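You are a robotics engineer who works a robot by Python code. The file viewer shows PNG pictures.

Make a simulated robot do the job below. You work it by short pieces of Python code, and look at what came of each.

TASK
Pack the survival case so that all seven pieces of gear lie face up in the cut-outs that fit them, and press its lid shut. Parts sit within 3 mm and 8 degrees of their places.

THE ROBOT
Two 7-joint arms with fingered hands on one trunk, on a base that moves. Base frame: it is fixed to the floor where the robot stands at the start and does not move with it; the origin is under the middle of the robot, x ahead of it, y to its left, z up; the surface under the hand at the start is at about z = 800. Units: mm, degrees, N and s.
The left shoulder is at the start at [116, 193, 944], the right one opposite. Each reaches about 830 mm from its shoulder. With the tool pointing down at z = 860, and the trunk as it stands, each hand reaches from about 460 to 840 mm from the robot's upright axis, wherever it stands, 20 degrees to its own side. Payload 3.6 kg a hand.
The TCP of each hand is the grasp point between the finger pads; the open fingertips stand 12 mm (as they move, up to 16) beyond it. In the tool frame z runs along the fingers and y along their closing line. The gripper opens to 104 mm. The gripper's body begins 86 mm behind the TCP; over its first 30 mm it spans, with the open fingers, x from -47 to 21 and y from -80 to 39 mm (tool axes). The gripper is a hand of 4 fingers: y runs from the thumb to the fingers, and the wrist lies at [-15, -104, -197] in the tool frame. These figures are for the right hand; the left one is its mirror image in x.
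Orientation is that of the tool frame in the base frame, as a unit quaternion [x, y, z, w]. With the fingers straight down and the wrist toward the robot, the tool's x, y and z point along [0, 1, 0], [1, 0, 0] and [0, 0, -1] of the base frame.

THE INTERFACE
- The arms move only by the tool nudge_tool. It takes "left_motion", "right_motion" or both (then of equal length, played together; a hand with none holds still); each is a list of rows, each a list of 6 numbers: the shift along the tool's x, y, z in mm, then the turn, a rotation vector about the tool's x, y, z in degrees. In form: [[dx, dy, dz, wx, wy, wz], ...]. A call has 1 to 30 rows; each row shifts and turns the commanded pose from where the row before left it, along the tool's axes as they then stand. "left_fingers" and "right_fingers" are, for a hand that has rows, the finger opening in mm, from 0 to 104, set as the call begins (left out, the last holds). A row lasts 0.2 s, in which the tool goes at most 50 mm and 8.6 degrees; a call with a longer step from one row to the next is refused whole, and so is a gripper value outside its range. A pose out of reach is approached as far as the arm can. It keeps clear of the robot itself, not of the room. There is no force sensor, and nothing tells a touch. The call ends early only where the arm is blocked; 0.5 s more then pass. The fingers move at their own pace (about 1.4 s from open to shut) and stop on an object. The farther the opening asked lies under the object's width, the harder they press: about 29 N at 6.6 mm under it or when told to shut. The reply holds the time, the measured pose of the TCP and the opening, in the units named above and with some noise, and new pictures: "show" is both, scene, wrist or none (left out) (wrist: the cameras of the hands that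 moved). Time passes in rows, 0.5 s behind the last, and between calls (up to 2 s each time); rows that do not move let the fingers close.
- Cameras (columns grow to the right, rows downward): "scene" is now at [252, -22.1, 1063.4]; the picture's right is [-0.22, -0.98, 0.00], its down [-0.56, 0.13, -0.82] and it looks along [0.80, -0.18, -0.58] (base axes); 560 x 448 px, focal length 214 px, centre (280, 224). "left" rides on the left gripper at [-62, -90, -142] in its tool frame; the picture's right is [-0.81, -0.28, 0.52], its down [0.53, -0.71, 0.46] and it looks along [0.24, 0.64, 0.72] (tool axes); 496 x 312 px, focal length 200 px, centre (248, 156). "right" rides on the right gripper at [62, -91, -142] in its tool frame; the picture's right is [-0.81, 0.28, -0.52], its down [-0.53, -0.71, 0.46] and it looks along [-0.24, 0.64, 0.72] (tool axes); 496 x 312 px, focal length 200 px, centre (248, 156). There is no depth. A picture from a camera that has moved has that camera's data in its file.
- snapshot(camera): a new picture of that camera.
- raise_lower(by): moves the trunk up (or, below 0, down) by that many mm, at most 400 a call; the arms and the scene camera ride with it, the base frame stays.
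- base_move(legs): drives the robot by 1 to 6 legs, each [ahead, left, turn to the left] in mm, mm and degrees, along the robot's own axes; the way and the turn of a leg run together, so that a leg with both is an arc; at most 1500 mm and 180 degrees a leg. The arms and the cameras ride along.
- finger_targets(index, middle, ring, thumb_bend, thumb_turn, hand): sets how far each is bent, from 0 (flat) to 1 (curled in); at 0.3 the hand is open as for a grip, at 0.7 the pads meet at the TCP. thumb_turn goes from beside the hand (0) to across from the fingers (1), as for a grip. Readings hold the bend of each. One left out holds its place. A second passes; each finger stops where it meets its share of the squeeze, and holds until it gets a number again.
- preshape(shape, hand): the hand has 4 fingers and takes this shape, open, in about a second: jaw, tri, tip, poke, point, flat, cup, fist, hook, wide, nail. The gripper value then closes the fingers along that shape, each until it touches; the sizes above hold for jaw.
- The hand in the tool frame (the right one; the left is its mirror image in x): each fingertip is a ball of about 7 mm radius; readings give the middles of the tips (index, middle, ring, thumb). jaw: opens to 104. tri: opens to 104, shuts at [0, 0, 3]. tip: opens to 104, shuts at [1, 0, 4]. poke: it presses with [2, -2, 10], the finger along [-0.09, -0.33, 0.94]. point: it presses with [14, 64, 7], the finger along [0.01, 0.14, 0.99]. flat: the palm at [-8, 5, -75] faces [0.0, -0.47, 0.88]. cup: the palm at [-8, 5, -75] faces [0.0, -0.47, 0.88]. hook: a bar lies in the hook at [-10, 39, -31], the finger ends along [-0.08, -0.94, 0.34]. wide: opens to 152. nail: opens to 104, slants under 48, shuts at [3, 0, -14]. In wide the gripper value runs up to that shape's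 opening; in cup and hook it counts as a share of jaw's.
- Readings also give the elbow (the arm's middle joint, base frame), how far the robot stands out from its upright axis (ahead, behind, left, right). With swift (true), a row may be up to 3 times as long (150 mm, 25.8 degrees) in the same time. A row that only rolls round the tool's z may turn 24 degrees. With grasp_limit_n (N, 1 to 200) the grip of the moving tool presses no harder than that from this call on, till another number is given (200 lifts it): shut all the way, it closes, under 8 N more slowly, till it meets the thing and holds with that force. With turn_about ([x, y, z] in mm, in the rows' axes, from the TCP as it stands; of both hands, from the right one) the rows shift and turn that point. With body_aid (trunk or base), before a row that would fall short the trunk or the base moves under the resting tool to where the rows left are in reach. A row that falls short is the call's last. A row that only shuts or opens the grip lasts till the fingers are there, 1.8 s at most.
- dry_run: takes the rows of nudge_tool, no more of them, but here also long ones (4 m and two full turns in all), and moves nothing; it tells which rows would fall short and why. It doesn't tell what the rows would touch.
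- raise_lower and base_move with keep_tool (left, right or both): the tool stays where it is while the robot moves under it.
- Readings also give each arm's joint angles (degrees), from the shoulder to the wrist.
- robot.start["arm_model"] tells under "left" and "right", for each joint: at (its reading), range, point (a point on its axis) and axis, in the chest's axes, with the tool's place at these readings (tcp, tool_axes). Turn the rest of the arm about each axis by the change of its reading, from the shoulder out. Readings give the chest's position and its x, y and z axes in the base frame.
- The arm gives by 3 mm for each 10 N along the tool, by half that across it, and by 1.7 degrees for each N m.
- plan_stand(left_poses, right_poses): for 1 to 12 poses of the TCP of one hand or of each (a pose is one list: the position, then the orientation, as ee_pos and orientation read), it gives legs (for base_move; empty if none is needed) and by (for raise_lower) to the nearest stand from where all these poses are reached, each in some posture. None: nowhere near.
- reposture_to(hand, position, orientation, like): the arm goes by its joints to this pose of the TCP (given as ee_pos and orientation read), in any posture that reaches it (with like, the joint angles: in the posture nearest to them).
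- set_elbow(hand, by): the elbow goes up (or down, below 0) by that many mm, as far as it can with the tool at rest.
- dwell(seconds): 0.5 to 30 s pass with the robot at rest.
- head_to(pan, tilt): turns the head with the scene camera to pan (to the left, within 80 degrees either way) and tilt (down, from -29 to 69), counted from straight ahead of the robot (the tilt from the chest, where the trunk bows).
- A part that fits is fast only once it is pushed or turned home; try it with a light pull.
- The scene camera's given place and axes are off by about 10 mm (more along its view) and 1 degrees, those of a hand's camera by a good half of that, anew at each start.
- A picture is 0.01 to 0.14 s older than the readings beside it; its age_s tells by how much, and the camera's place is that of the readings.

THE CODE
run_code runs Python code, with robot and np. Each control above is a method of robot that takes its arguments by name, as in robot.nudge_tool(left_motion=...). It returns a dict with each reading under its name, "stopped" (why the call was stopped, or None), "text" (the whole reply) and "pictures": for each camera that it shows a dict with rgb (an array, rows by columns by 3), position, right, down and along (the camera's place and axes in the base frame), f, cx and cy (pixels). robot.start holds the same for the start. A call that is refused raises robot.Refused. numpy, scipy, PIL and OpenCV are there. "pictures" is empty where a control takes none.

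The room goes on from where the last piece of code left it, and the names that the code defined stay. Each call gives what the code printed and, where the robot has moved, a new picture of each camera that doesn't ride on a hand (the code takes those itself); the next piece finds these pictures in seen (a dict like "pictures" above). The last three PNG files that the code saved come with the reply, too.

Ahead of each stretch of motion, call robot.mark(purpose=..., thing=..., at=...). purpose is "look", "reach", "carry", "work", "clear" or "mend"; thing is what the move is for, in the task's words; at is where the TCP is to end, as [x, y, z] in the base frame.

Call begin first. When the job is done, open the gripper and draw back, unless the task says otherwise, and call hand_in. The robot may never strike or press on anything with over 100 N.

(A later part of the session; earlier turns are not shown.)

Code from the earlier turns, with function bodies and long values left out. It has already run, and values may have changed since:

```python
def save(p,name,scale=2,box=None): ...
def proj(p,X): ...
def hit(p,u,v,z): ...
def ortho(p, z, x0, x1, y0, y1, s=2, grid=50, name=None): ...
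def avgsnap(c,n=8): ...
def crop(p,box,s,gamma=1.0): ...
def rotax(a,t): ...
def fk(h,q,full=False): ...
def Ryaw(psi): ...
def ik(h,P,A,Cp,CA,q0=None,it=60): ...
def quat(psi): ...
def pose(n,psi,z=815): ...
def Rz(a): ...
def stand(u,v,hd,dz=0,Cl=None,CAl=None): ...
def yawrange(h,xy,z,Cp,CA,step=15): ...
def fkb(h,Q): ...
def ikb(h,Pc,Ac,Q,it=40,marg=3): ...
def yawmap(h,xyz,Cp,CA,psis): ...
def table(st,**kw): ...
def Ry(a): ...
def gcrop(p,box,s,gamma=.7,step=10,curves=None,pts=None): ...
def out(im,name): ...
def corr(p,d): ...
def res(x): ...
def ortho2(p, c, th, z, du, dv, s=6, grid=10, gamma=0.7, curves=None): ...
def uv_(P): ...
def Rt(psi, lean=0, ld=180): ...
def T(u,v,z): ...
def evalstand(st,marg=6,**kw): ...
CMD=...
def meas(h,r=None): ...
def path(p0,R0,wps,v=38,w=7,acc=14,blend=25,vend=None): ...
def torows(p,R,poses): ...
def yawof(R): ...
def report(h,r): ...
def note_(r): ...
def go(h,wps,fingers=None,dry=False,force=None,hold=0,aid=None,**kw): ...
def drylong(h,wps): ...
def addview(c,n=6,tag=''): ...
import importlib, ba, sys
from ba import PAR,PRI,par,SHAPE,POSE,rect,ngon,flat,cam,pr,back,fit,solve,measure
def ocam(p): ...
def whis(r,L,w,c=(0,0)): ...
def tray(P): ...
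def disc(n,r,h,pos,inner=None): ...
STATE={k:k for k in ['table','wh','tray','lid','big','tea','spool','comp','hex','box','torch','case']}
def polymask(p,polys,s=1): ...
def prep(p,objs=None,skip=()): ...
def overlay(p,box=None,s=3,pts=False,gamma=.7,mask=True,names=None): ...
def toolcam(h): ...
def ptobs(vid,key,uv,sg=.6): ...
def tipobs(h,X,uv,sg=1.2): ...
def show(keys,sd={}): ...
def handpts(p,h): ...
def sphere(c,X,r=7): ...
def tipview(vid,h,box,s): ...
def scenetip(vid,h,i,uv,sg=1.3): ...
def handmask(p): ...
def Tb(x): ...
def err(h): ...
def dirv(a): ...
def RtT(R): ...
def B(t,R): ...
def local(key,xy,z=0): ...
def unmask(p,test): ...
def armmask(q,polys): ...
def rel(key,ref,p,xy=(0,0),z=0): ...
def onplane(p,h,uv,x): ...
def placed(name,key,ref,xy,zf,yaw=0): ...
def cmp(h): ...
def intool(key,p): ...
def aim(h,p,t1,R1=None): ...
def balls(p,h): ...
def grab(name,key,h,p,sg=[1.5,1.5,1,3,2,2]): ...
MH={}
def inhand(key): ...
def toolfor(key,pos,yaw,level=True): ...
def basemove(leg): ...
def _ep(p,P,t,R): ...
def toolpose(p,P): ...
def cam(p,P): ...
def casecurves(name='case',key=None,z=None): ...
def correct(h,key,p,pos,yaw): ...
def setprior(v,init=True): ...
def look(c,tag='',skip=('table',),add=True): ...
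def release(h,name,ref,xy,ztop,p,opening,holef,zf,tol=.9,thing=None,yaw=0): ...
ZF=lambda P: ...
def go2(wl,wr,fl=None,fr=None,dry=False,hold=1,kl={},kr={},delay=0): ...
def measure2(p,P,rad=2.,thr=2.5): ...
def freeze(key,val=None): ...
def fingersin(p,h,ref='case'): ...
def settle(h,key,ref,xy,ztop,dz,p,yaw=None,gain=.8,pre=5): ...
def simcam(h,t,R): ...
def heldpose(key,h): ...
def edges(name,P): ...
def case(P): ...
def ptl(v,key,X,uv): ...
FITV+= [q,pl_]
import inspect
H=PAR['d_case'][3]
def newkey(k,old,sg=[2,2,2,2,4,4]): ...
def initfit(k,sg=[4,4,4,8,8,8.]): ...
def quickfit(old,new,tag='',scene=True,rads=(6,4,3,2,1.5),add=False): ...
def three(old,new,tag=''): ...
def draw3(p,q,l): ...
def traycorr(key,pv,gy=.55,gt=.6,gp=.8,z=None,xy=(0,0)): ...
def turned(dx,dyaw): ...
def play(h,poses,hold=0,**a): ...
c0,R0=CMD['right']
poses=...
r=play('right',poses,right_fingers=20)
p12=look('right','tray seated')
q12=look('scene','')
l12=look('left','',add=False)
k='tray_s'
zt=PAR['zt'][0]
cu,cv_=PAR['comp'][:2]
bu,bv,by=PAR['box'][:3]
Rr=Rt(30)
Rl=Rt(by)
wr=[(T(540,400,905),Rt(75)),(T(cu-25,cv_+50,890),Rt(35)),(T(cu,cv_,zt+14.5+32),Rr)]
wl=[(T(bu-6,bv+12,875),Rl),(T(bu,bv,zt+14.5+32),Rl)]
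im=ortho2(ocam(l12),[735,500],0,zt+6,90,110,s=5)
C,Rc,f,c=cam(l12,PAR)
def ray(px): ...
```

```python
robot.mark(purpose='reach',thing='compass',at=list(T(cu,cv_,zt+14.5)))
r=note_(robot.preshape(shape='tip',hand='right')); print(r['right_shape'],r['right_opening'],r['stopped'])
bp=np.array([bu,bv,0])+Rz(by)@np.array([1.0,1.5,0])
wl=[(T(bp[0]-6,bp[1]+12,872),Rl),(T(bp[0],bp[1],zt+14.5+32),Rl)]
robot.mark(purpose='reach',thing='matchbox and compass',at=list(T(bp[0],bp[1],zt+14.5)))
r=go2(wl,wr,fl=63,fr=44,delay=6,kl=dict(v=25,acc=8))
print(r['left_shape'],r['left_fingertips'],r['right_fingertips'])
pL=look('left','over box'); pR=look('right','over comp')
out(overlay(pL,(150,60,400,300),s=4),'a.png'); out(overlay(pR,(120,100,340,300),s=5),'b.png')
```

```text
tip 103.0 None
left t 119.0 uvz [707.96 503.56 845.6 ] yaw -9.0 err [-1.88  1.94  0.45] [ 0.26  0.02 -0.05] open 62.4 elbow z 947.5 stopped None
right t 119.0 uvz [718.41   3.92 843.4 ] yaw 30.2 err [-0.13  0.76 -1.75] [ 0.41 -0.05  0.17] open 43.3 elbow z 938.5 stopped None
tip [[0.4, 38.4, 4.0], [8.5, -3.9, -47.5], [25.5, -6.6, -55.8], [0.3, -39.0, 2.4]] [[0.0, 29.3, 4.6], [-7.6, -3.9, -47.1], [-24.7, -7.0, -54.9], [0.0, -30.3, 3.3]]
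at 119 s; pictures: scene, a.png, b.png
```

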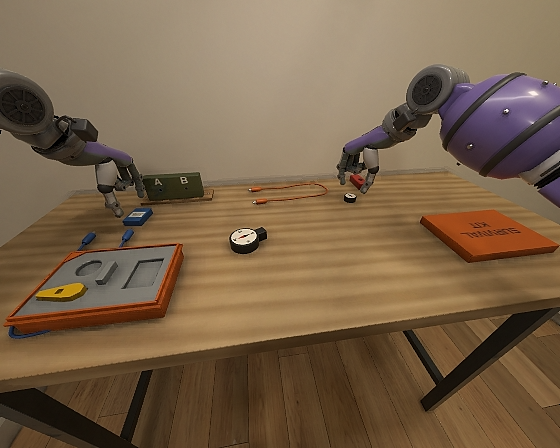

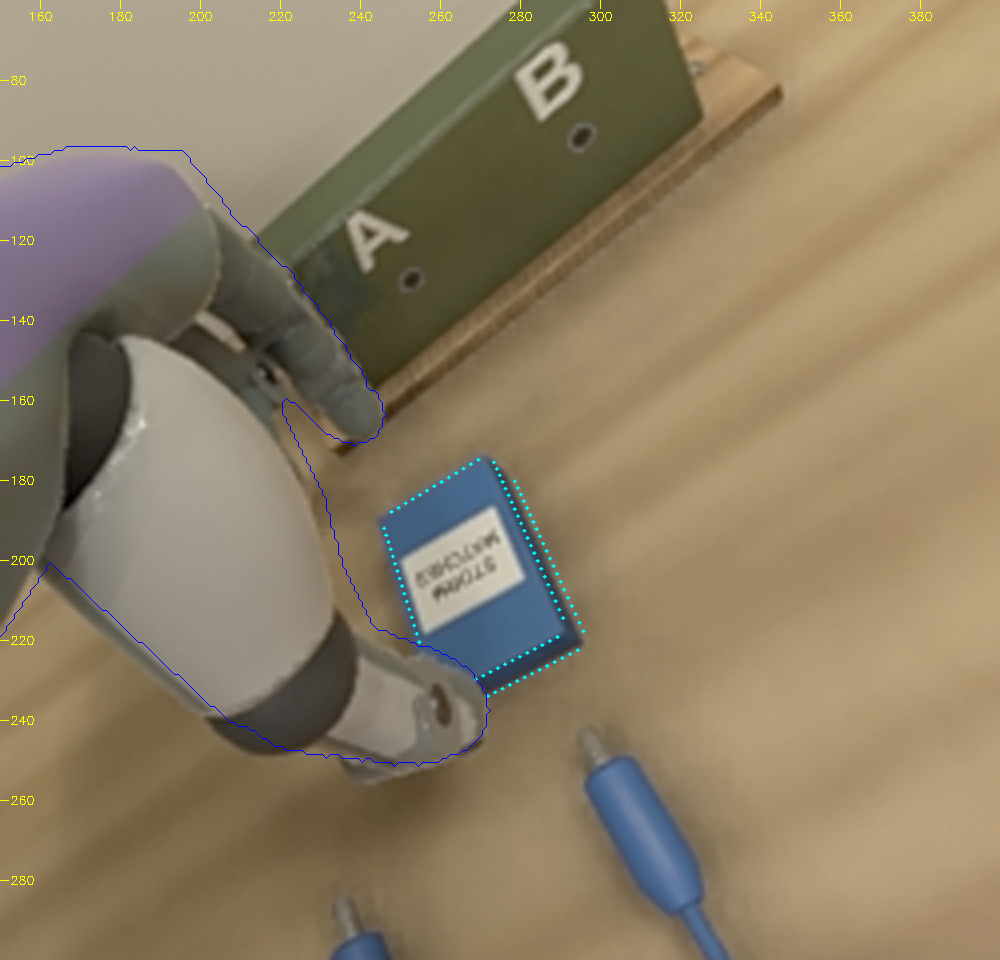

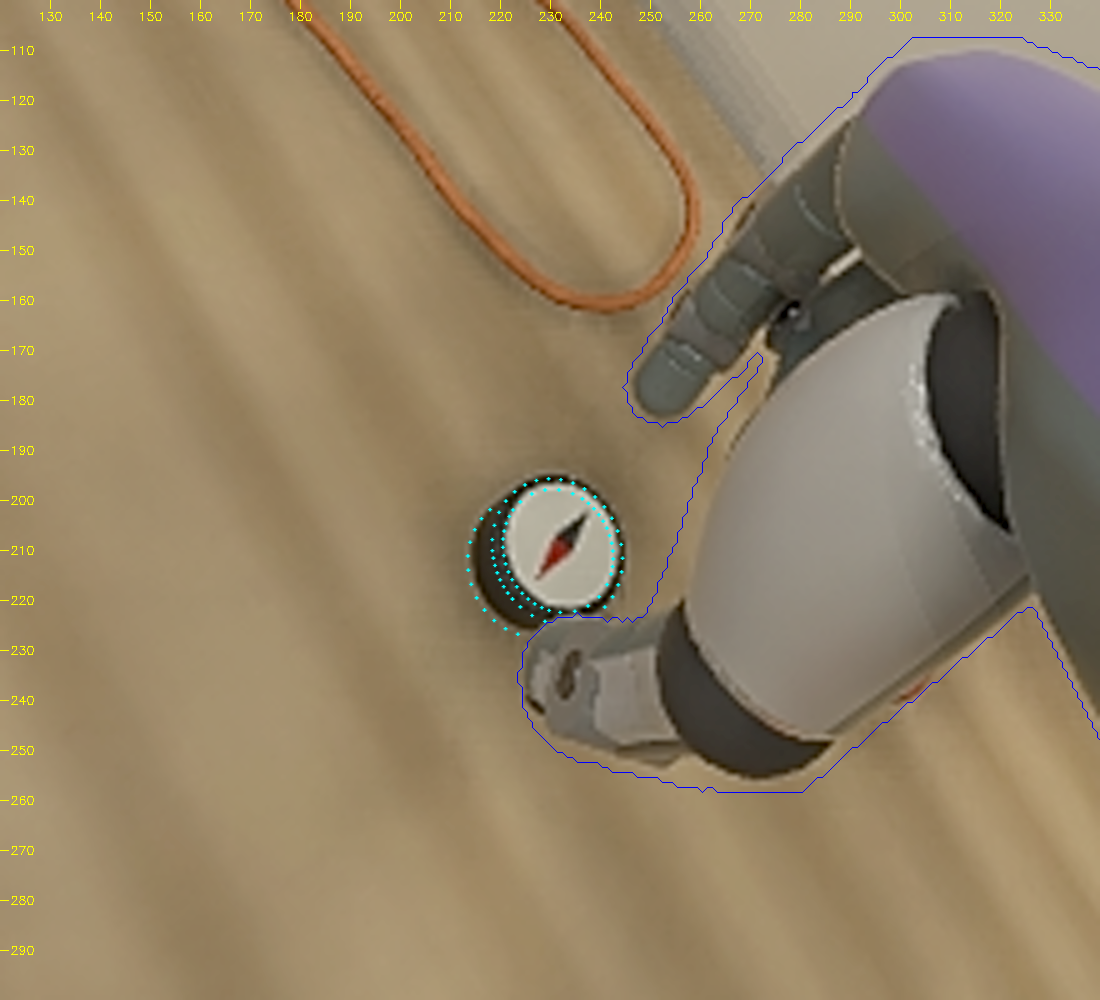

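```python
qS=look('scene','clear view')
qS['mask']=polymask(qS,[[(0,60),(150,130),(150,200),(128,220),(100,220),(0,150)],[(335,130),(420,55),(560,55),(560,215),(470,175),(380,195),(335,190)]])
import time; t_=time.time()
sd=fit(FITV,rads=(3,2,1.5),remeasure=[pL,pR,qS]); print(time.time()-t_)
show(['comp','d_comp','box','d_box','d_tco','d_tbx','tray_s','case2','lid','d_lid','zt','v%d'%pL['id'],'v%d'%pR['id']],sd)
intool('box',pL); intool('comp',pR); balls(pL,'left'); balls(pR,'right')
print(ba.toolpose(pL,PAR)[0]-uv_(CMD['left'][0]),ba.toolpose(pR,PAR)[0]-uv_(CMD['right'][0]))
out(overlay(pL,(220,150,320,260),s=8),'a.png'); out(overlay(pR,(190,170,280,260),s=9),'b.png'); out(overlay(qS,s=2),'c.png')
```

```text
31.915000915527344
comp      [718.72   3.33   0.  ] +- [0.25 0.23 0.  ]
d_comp    [14.87 12.48 12.61] +- [0.03 0.1  0.03]
box       [708.55 500.47  -8.87] +- [0.22 0.15 0.11]
d_box     [25.92 17.94 13.21] +- [0.05 0.03 0.05]
d_tco     [ 37.15 -19.78  15.95] +- [0.07 0.08 0.04]
d_tbx     [-48.77   0.14  19.06  27.07] +- [0.05 0.04 0.03 0.03]
tray_s    [-0.07  0.29 89.44 -0.17  0.16 -0.14] +- [0.1  0.09 0.09 0.12 0.08 0.12]
case2     [511.64 460.64  -0.87] +- [0.17 0.14 0.03]
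lid       [ 538.9  -190.21   -0.39] +- [0.3  0.28 0.04]
d_lid     [61.24 86.36 17.19] +- [0.06 0.07 0.05]
zt        [798.73] +- [0.24]
v104      [ 0.02 -1.17 -1.04 -0.1  -0.05  0.04] +- [0.24 0.2  0.42 0.13 0.13 0.12]
v105      [ 0.29 -0.34  0.45 -0.16  0.01 -0.07] +- [0.33 0.23 0.5  0.13 0.13 0.13]
box in tool frame [-2.45  0.67 45.55] tool [708.32 502.97 844.28]
comp in tool frame [-0.95  1.83 43.82] tool [716.77   3.11 842.55]
ball centres [[746.31 497.42 840.23]
 [669.83 509.3  841.92]] over table [41.51 43.2 ]
ball centres [[742.12  17.79 837.93]
 [690.53 -12.04 839.27]] over table [39.2  40.55]
[-1.52  1.35 -0.87] [-1.78 -0.05 -2.6 ]
at 119 s; pictures: a.png, b.png, c.png
```

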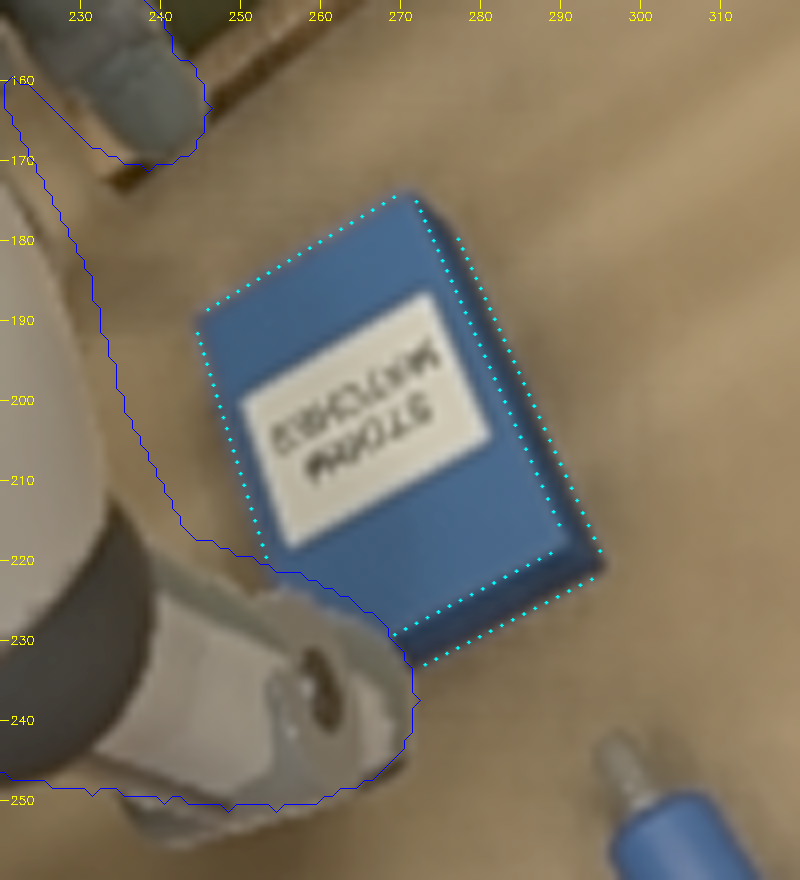

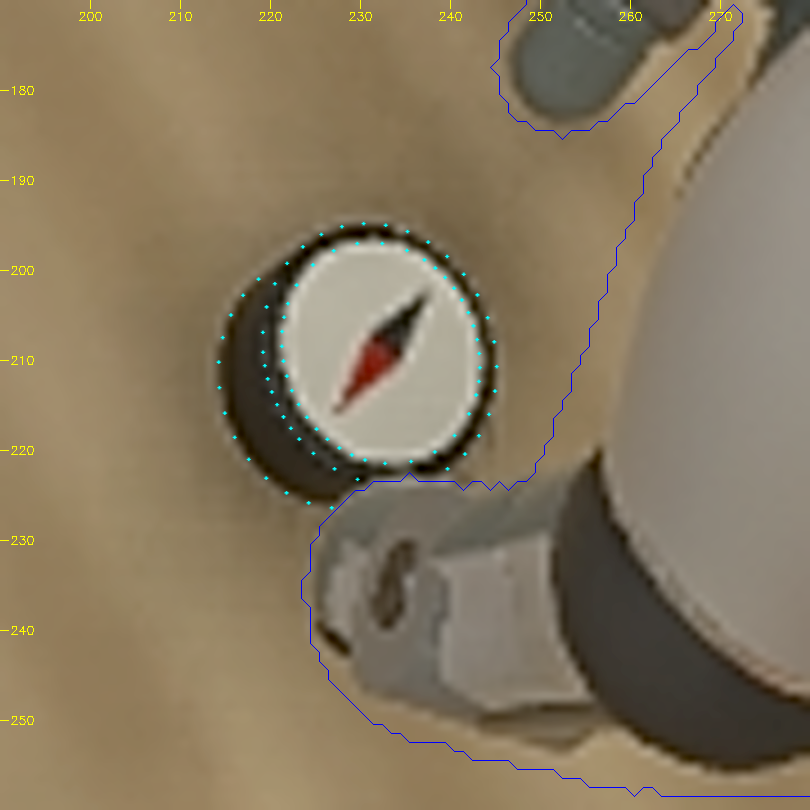

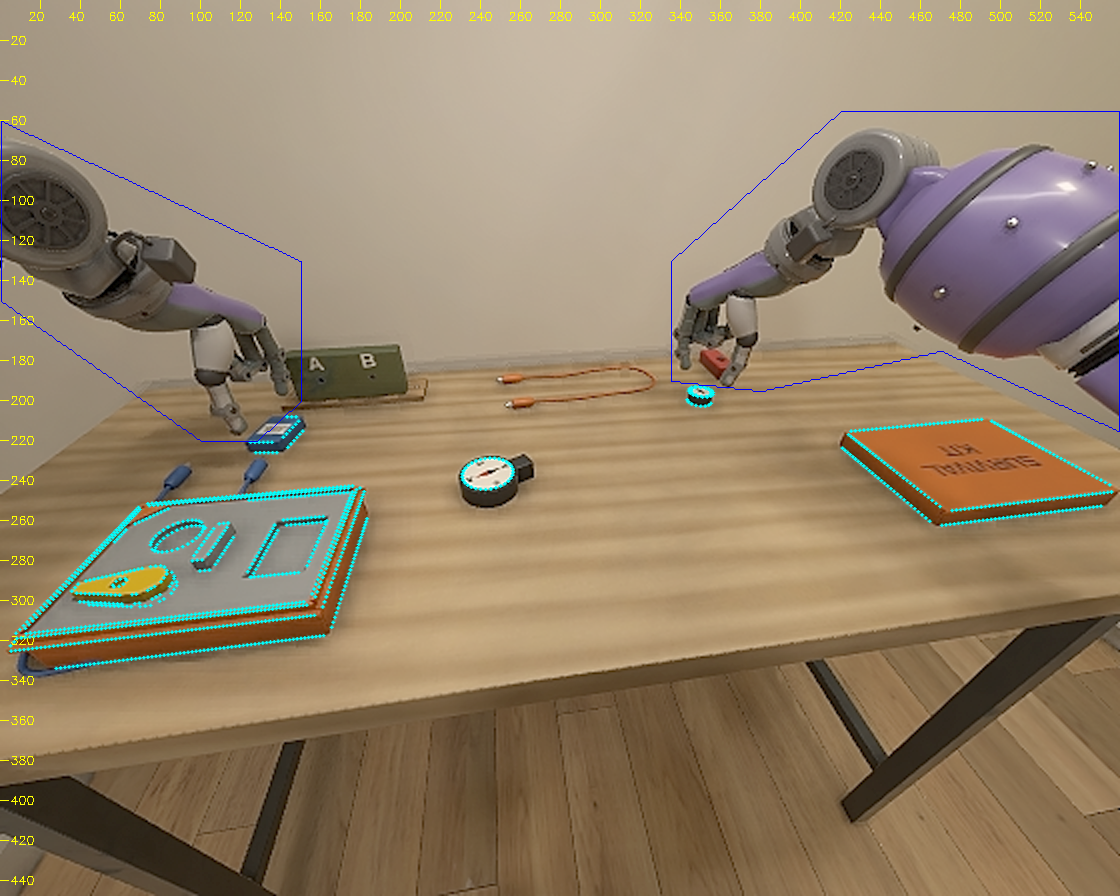

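```python
t0,R0_=ba.toolpose(pL,PAR)
t1=t0+R0_@np.array([-1.5,1.0,0]); t1[2]=t0[2]-31.3
P1,R1=aim('left',pL,t1)
robot.mark(purpose='reach',thing='matchbox',at=list(P1))
r=go('left',[(P1+[0,0,14],R1),(P1,R1)],v=10,acc=5,vend=2.5,blend=6)
pL2=look('left','at box'); sd=fit(FITV,rads=(2,1.5),remeasure=[pL2]); intool('box',pL2); balls(pL2,'left')
out(overlay(pL2,(190,110,350,270),s=6),'a.png')
```

```text
left t 120.5 uvz [709.94 501.21 814.1 ] yaw -9.2 err [-0.66  1.23  0.25] [ 0.1   0.06 -0.21] open 62.4 elbow z 928.6 stopped None
box in tool frame [-1.   -0.45 14.47] tool [709.18 501.41 813.24]
ball centres [[747.17 495.89 809.19]
 [670.69 507.73 810.89]] over table [10.42 12.12]
at 121 s; pictures: scene, a.png
```

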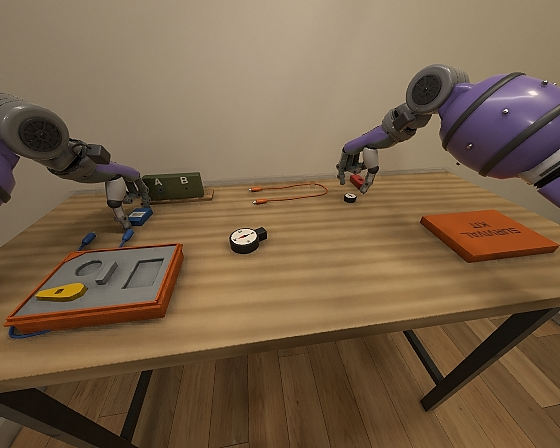

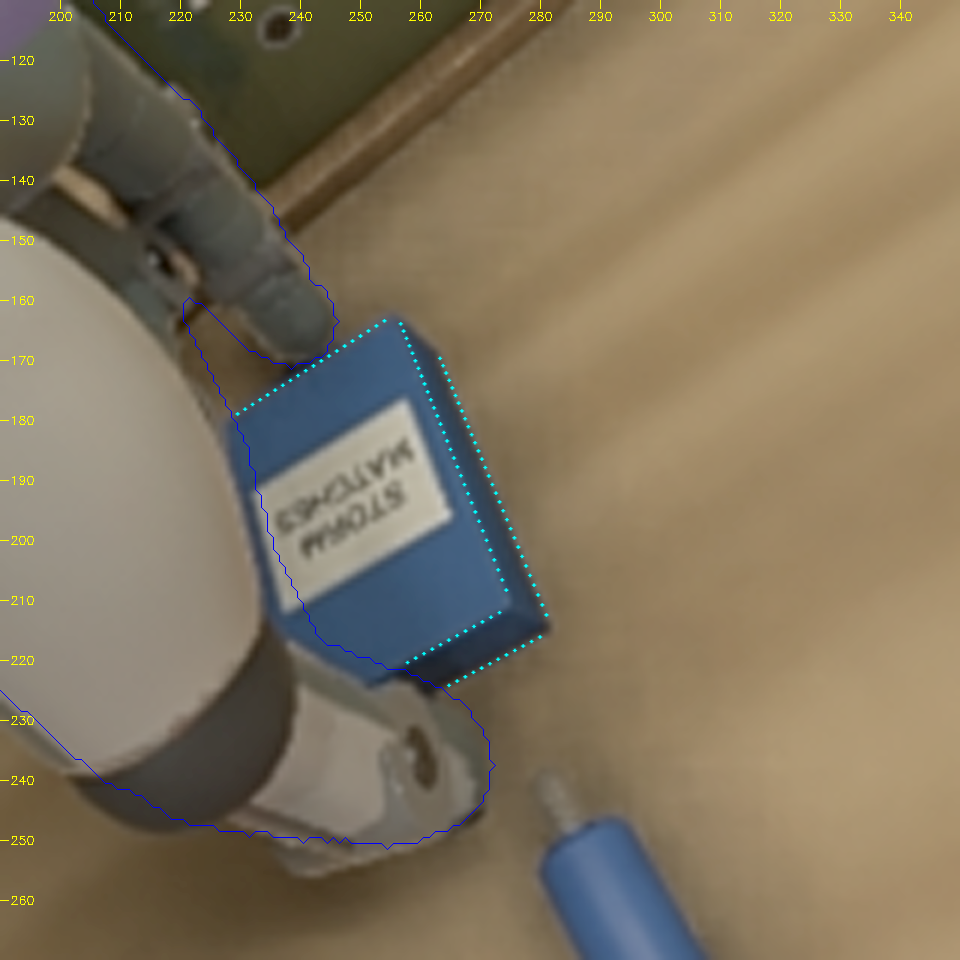

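```python
r=go('left',[],fingers=0,force=10,hold=3); print(r['left_fingertips'])
grab('box','box_h','left',pL2,sg=[1.5,3,1,3,2,2])
pL3=look('left','box gripped'); sd=fit(FITV,rads=(5,3,2,1.5),remeasure=[pL3]); show(['box_h'],sd)
out(overlay(pL3,(190,110,350,270),s=6),'a.png')
```

```text
left t 122.4 uvz [709.9 501.3 813.8] yaw -9.0 err [-0.69  1.32 -0.05] [ 0.1   0.06 -0.05] open 45.8 elbow z 928.1 stopped None
[[-0.4, 30.0, 4.1], [8.9, -3.7, -57.1], [25.4, -6.7, -63.1], [0.1, -31.8, 2.3]]
box_h [-1.   -0.45 14.47  0.    0.    0.  ]
box_h     [-0.68  0.66 14.24 -0.46  1.15 -0.5 ] +- [0.26 0.51 0.75 0.32 0.53 0.63]
at 122 s; pictures: scene, a.png
```

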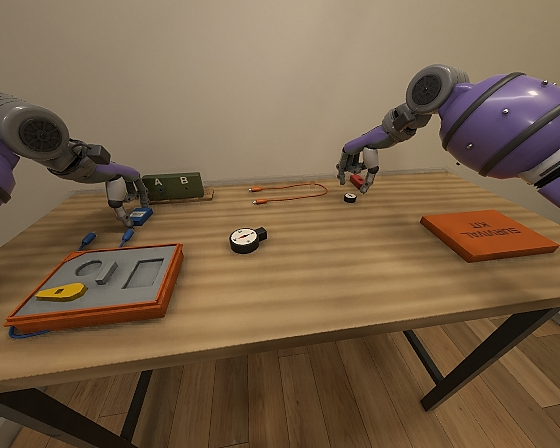

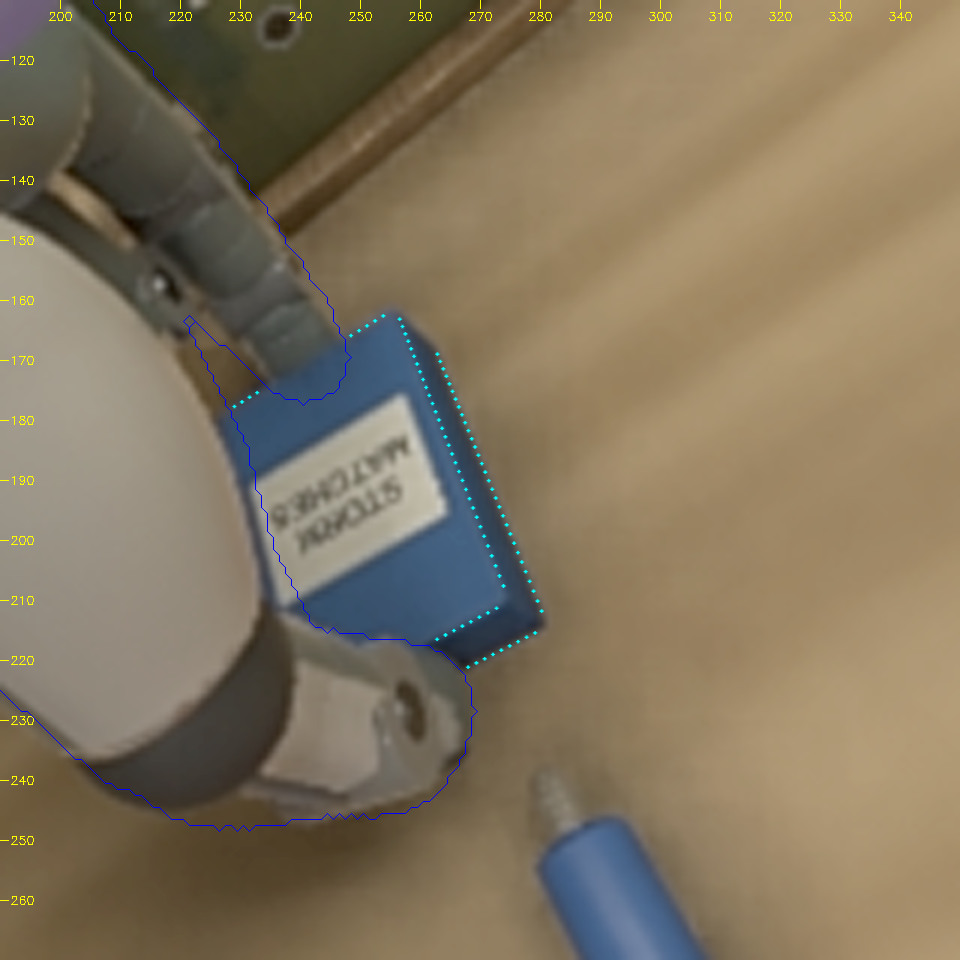

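```python
Ht=PAR['d_tray'][3]
tt,Rtr=POSE['tray_s'](PAR,None); ytray=np.degrees(np.arctan2(Rtr[1,0],Rtr[0,0])); ybox=ytray-90
hole=local('tray_s',PAR['d_tbx'][:2],Ht); print(hole,ybox)
P1,R1=correct('left','box_h',pL3,hole+[0,0,10],ybox)
c0,R0=CMD['left']
wps=[(c0+[0,0,45],R0),(P1+Tb(np.array([45,12,28.])),R1),(P1+[0,0,16],R1),(P1,R1)]
go('left',wps,dry=True,v=30,acc=9,vend=5,blend=22)
robot.mark(purpose='carry',thing='matchbox',at=list(P1-[0,0,11]))
r=go('left',wps,v=30,acc=9,vend=5,blend=22,hold=1); print(r['left_fingertips'])
par('box_h2',PAR['box_h'].copy(),[1,1,1,2,2,3]); MH['box_h2']=MH['box_h']; ba.HELD['box_h2']='left'; heldpose('box_h2','left'); STATE['box']='box_h2'
pL4=look('left','box over tray'); q=look('scene','',add=False); q['with']={'left':pL4}
out(overlay(pL4,(190,90,400,300),s=5),'a.png'); out(overlay(q,(60,180,220,330),s=7),'b.png')
```

```text
[510.21 412.17 829.05] -1.4179165338953936
14 every row is in reach
left fingertips at the last pose, as now bent (base frame): [[651.0, 191.0, 848.0], [623.0, 212.0, 908.0], [627.0, 228.0, 916.0], [594.0, 214.0, 849.0]]
left t 125.6 uvz [510.02 412.58 852.3 ] yaw -1.3 err [-0.86  1.89 -0.91] [ 0.22 -0.13 -0.23] open 45.8 elbow z 953.0 stopped None
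[[-0.4, 30.0, 4.1], [9.0, -2.6, -58.0], [24.7, -4.8, -66.0], [0.1, -31.8, 2.3]]
at 126 s; pictures: scene, a.png, b.png
```

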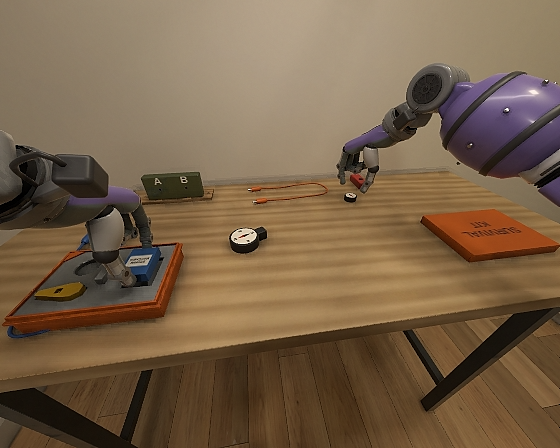

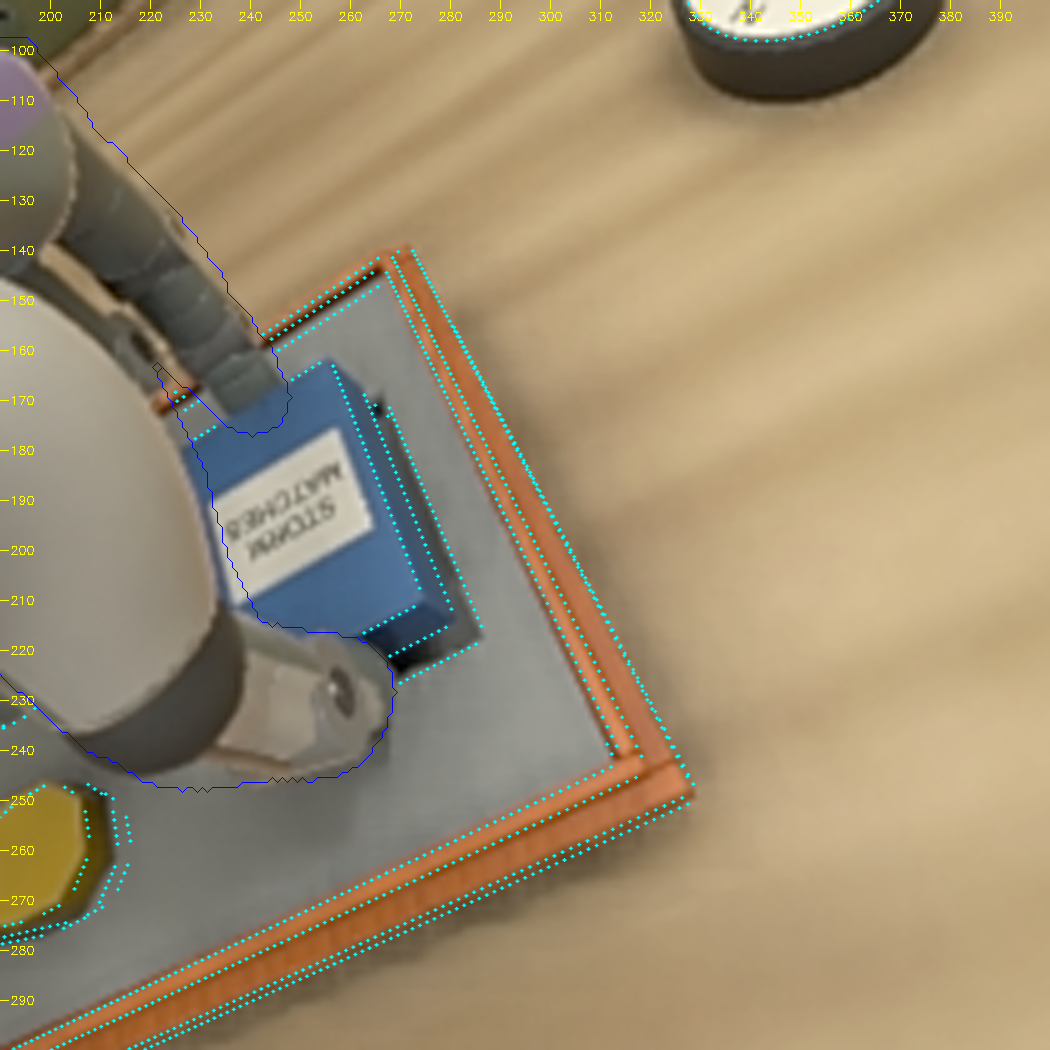

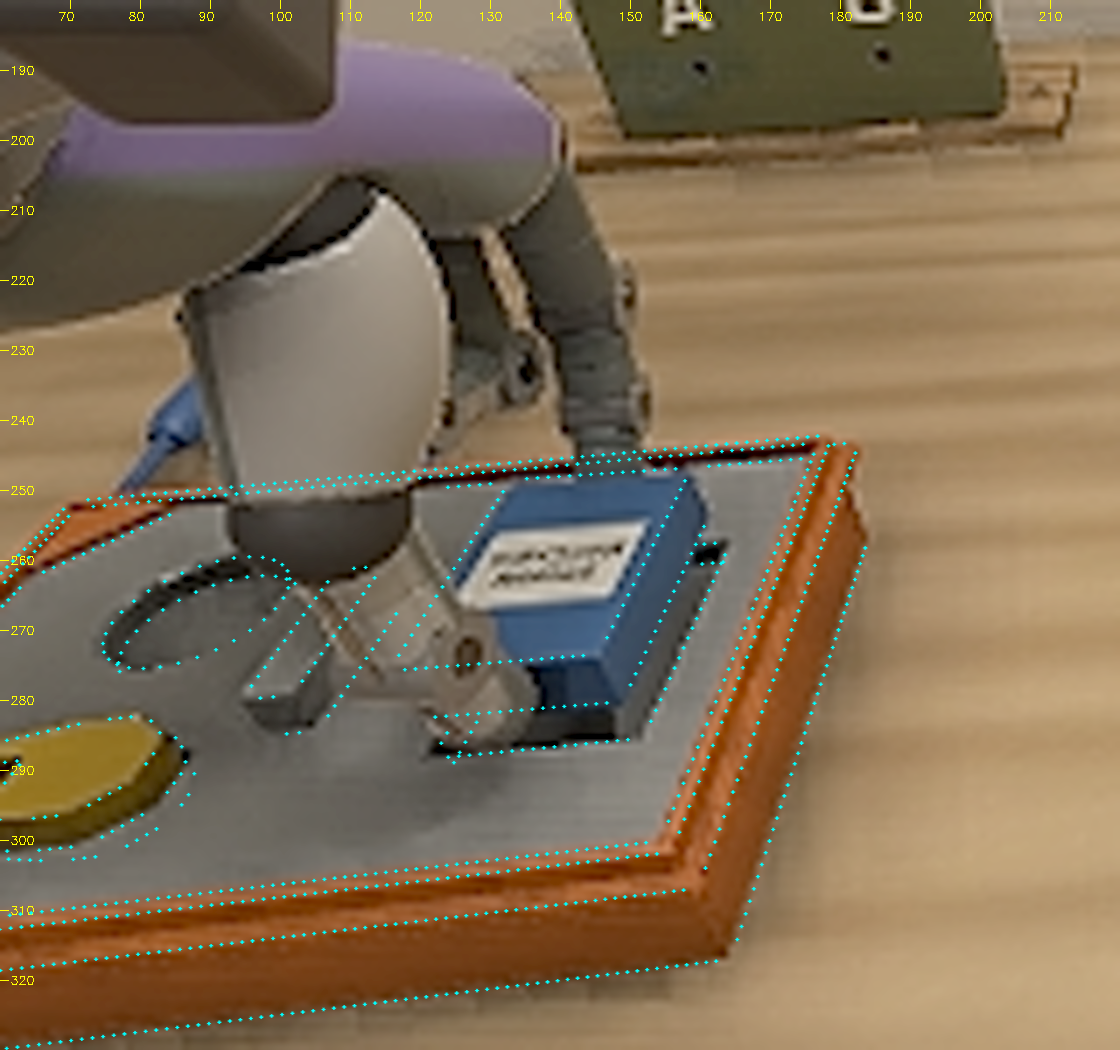

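```python
q['mask']=polymask(q,[[(0,120),(145,150),(155,248),(130,250),(124,266),(132,268),(139,278),(136,287),(120,288),(110,280),(92,258),(85,230),(0,240)],[(335,130),(420,55),(560,55),(560,215),(470,175),(380,195),(335,190)]])
FITV.append(q)
sd=fit(FITV,rads=(2.5,2,1.5),remeasure=[pL4,q]); show(['box_h2','tray_s','d_tbx','d_box','v%d'%pL4['id']],sd); rel('box_h2','tray_s',pL4,PAR['d_tbx'][:2],Ht)
out(overlay(pL4,(210,130,340,260),s=8),'a.png'); out(overlay(q,(100,230,190,310),s=11),'b.png')
```

```text
box_h2    [-1.11  0.43 13.99 -0.32  0.35 -0.41] +- [0.22 0.33 0.43 0.32 0.56 0.48]
tray_s    [-0.12  0.21 89.44 -0.01  0.11 -0.07] +- [0.08 0.08 0.07 0.11 0.07 0.1 ]
d_tbx     [-48.78   0.15  19.06  27.08] +- [0.05 0.04 0.03 0.03]
d_box     [25.93 17.94 13.2 ] +- [0.04 0.03 0.05]
v109      [-0.34 -0.44 -1.42 -0.23  0.31  0.12] +- [0.14 0.14 0.18 0.05 0.08 0.05]
offset in tray_s frame [-0.47  0.15  8.74] yaw -89.90 tilt [-0.36  0.17]
at 126 s; pictures: a.png, b.png
```

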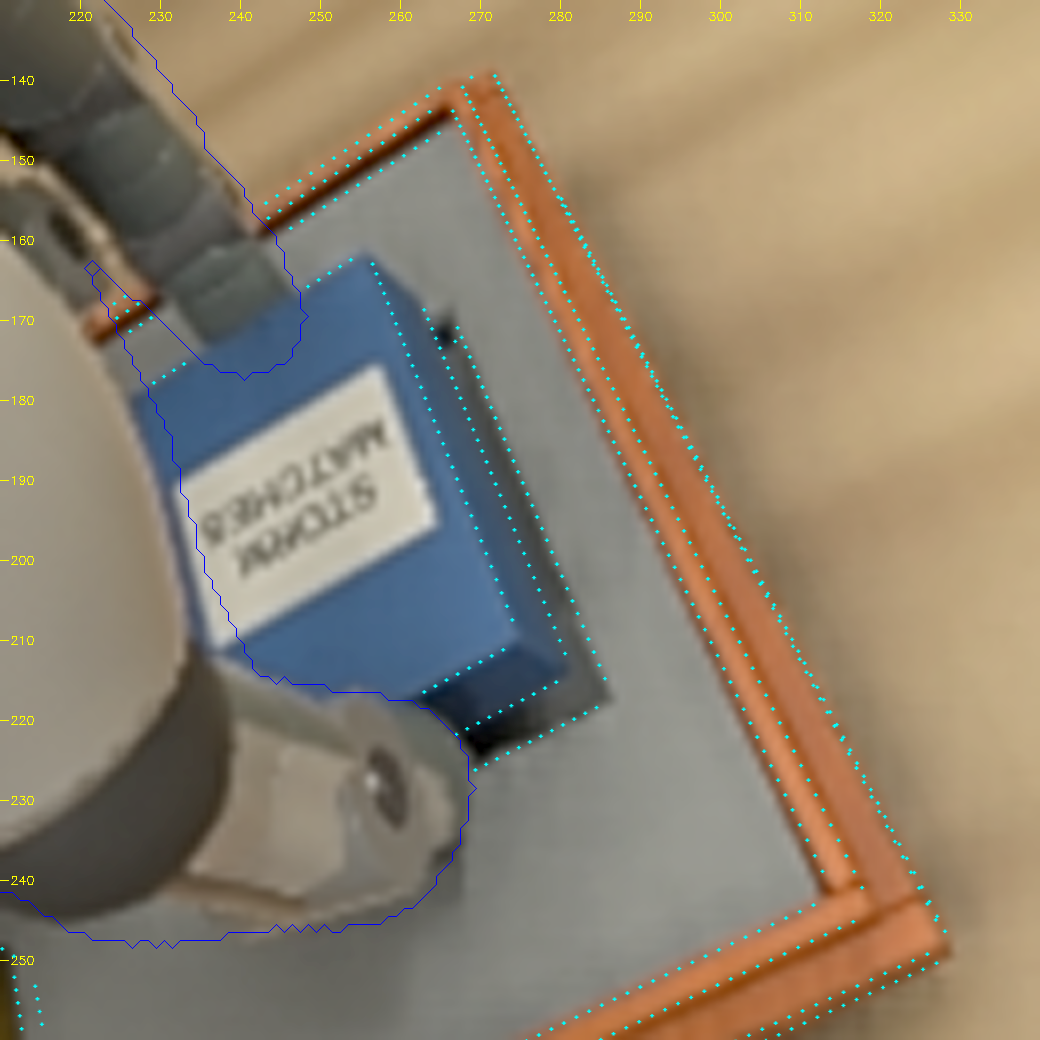

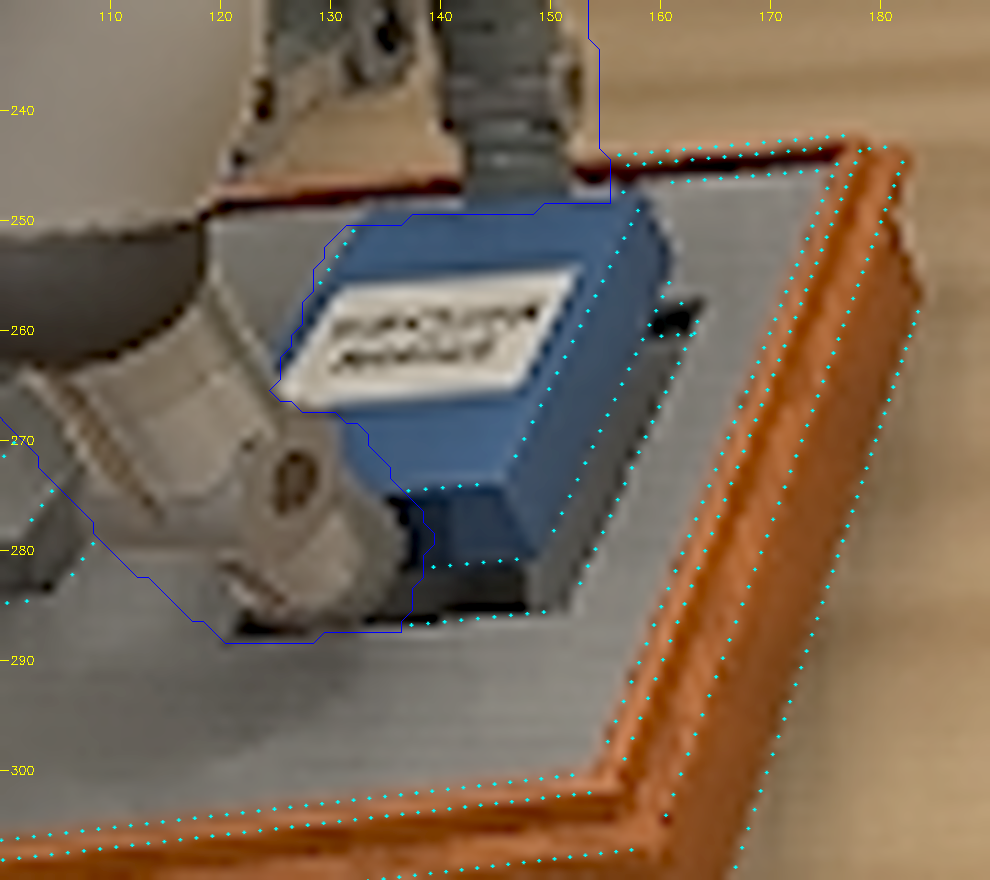

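```python
freeze('box_h2')
pL5=settle('left','box_h2','tray_s',PAR['d_tbx'][:2],Ht,-1.3,pL4,yaw=ybox,gain=.9,pre=4)
out(overlay(pL5,(210,130,340,260),s=8),'a.png')
```

```text
left t 126.9 uvz [508.67 413.02 843.1 ] yaw -1.3 err [-2.36  1.9  -0.07] [ 0.22 -0.13 -0.14] open 45.8 elbow z 948.1 stopped None
v111      [-0.57  0.5  -1.78 -0.02  0.06  0.14] +- [0.13 0.13 0.17 0.05 0.08 0.04]
offset in tray_s frame [-0.21 -0.04 -0.97] yaw -90.02 tilt [-0.4   0.42]
[[-0.4, 30.0, 4.1], [9.0, -2.6, -58.0], [24.8, -4.1, -66.0], [-0.7, -32.0, 3.0]]
fit-cmd [-1.23  1.84 -0.81]
at 127 s; pictures: scene, a.png
```

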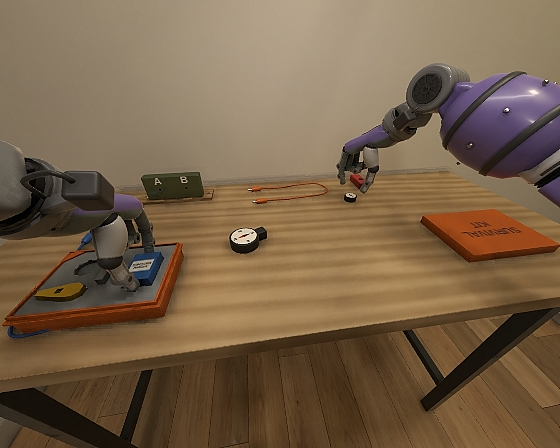

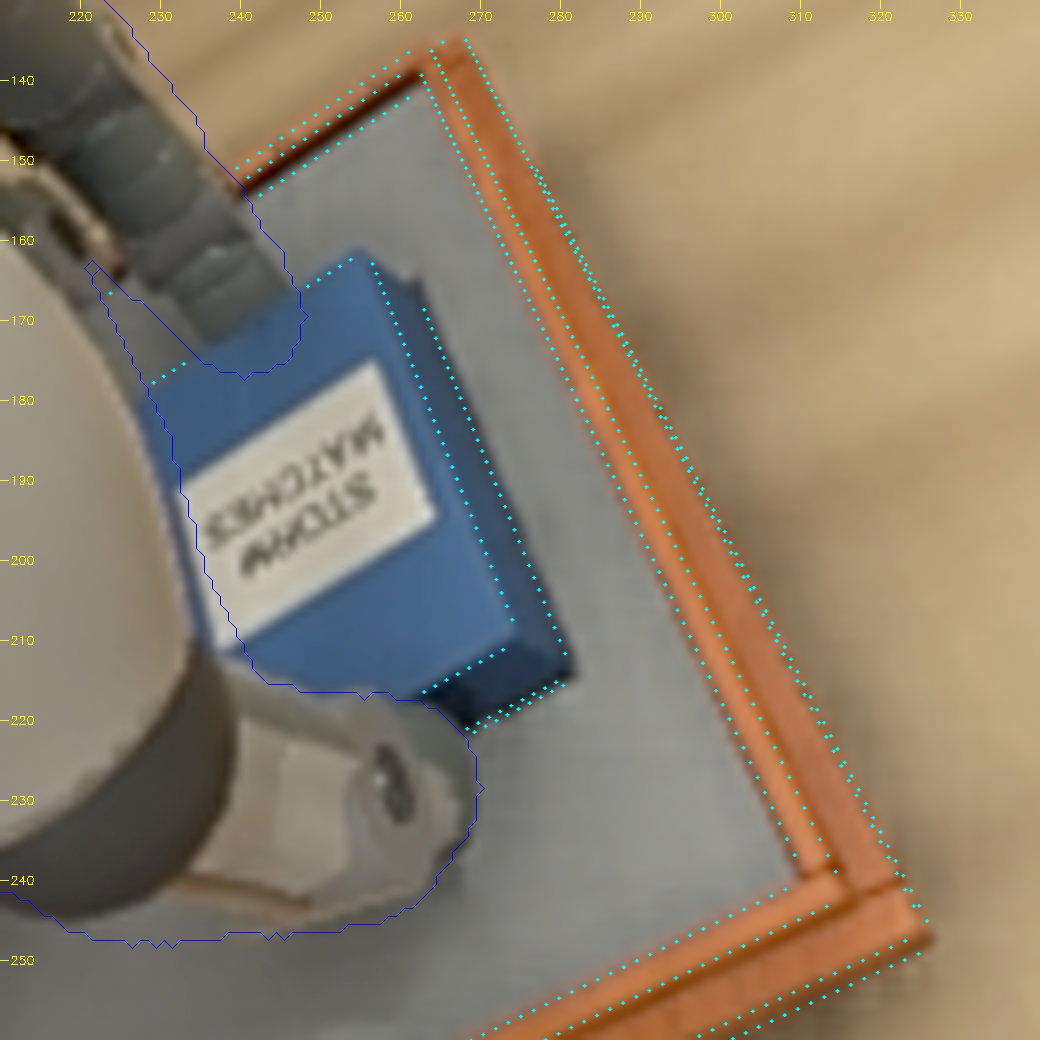

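```python
c0,R0=CMD['left']
robot.mark(purpose='clear',thing='matchbox',at=list(c0+[0,0,30]))
r=play('left',[turned([0,0,z],0) for z in (0,.3,1.5,7,17,26,30)],left_fingers=58); print(r['left_fingertips'])
placed('box','box_p','tray',lambda P:P['d_tbx'][:2],lambda P:P['d_tray'][3]-P['d_tray'][4],-90); PRI['box_p'][1][3]=4
pL6=look('left','box released'); q=look('scene','box released')
q['mask']=polymask(q,[[(0,100),(145,120),(155,235),(136,245),(134,272),(115,272),(85,240),(0,230)],[(335,130),(420,55),(560,55),(560,215),(470,175),(380,195),(335,190)]])
sd=fit(FITV,rads=(3,2,1.5),remeasure=[pL6,q]); show(['box_p','tray_s','case2'],sd)
out(overlay(pL6,(210,130,350,280),s=7),'a.png'); out(overlay(q,(60,210,200,320),s=8),'b.png')
```

```text
left t 129.5 uvz [508.87 412.78 872.9 ] yaw -1.3 err [-2.16  1.65 -0.27] [ 0.22 -0.13 -0.14] open 57.2 elbow z 961.9 stopped None
[[-0.1, 36.0, 4.1], [9.4, -4.0, -46.6], [24.2, -7.1, -55.2], [0.2, -36.9, 2.9]]
box_p     [  0.49   0.06 -89.75  -0.11  -0.32  -0.33] +- [0.26 0.28 0.36 0.37 0.37 0.64]
tray_s    [-0.14  0.19 89.5   0.03  0.06 -0.11] +- [0.07 0.07 0.06 0.1  0.06 0.08]
case2     [511.73 460.75  -0.87] +- [0.16 0.12 0.03]
at 130 s; pictures: scene, a.png, b.png
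```

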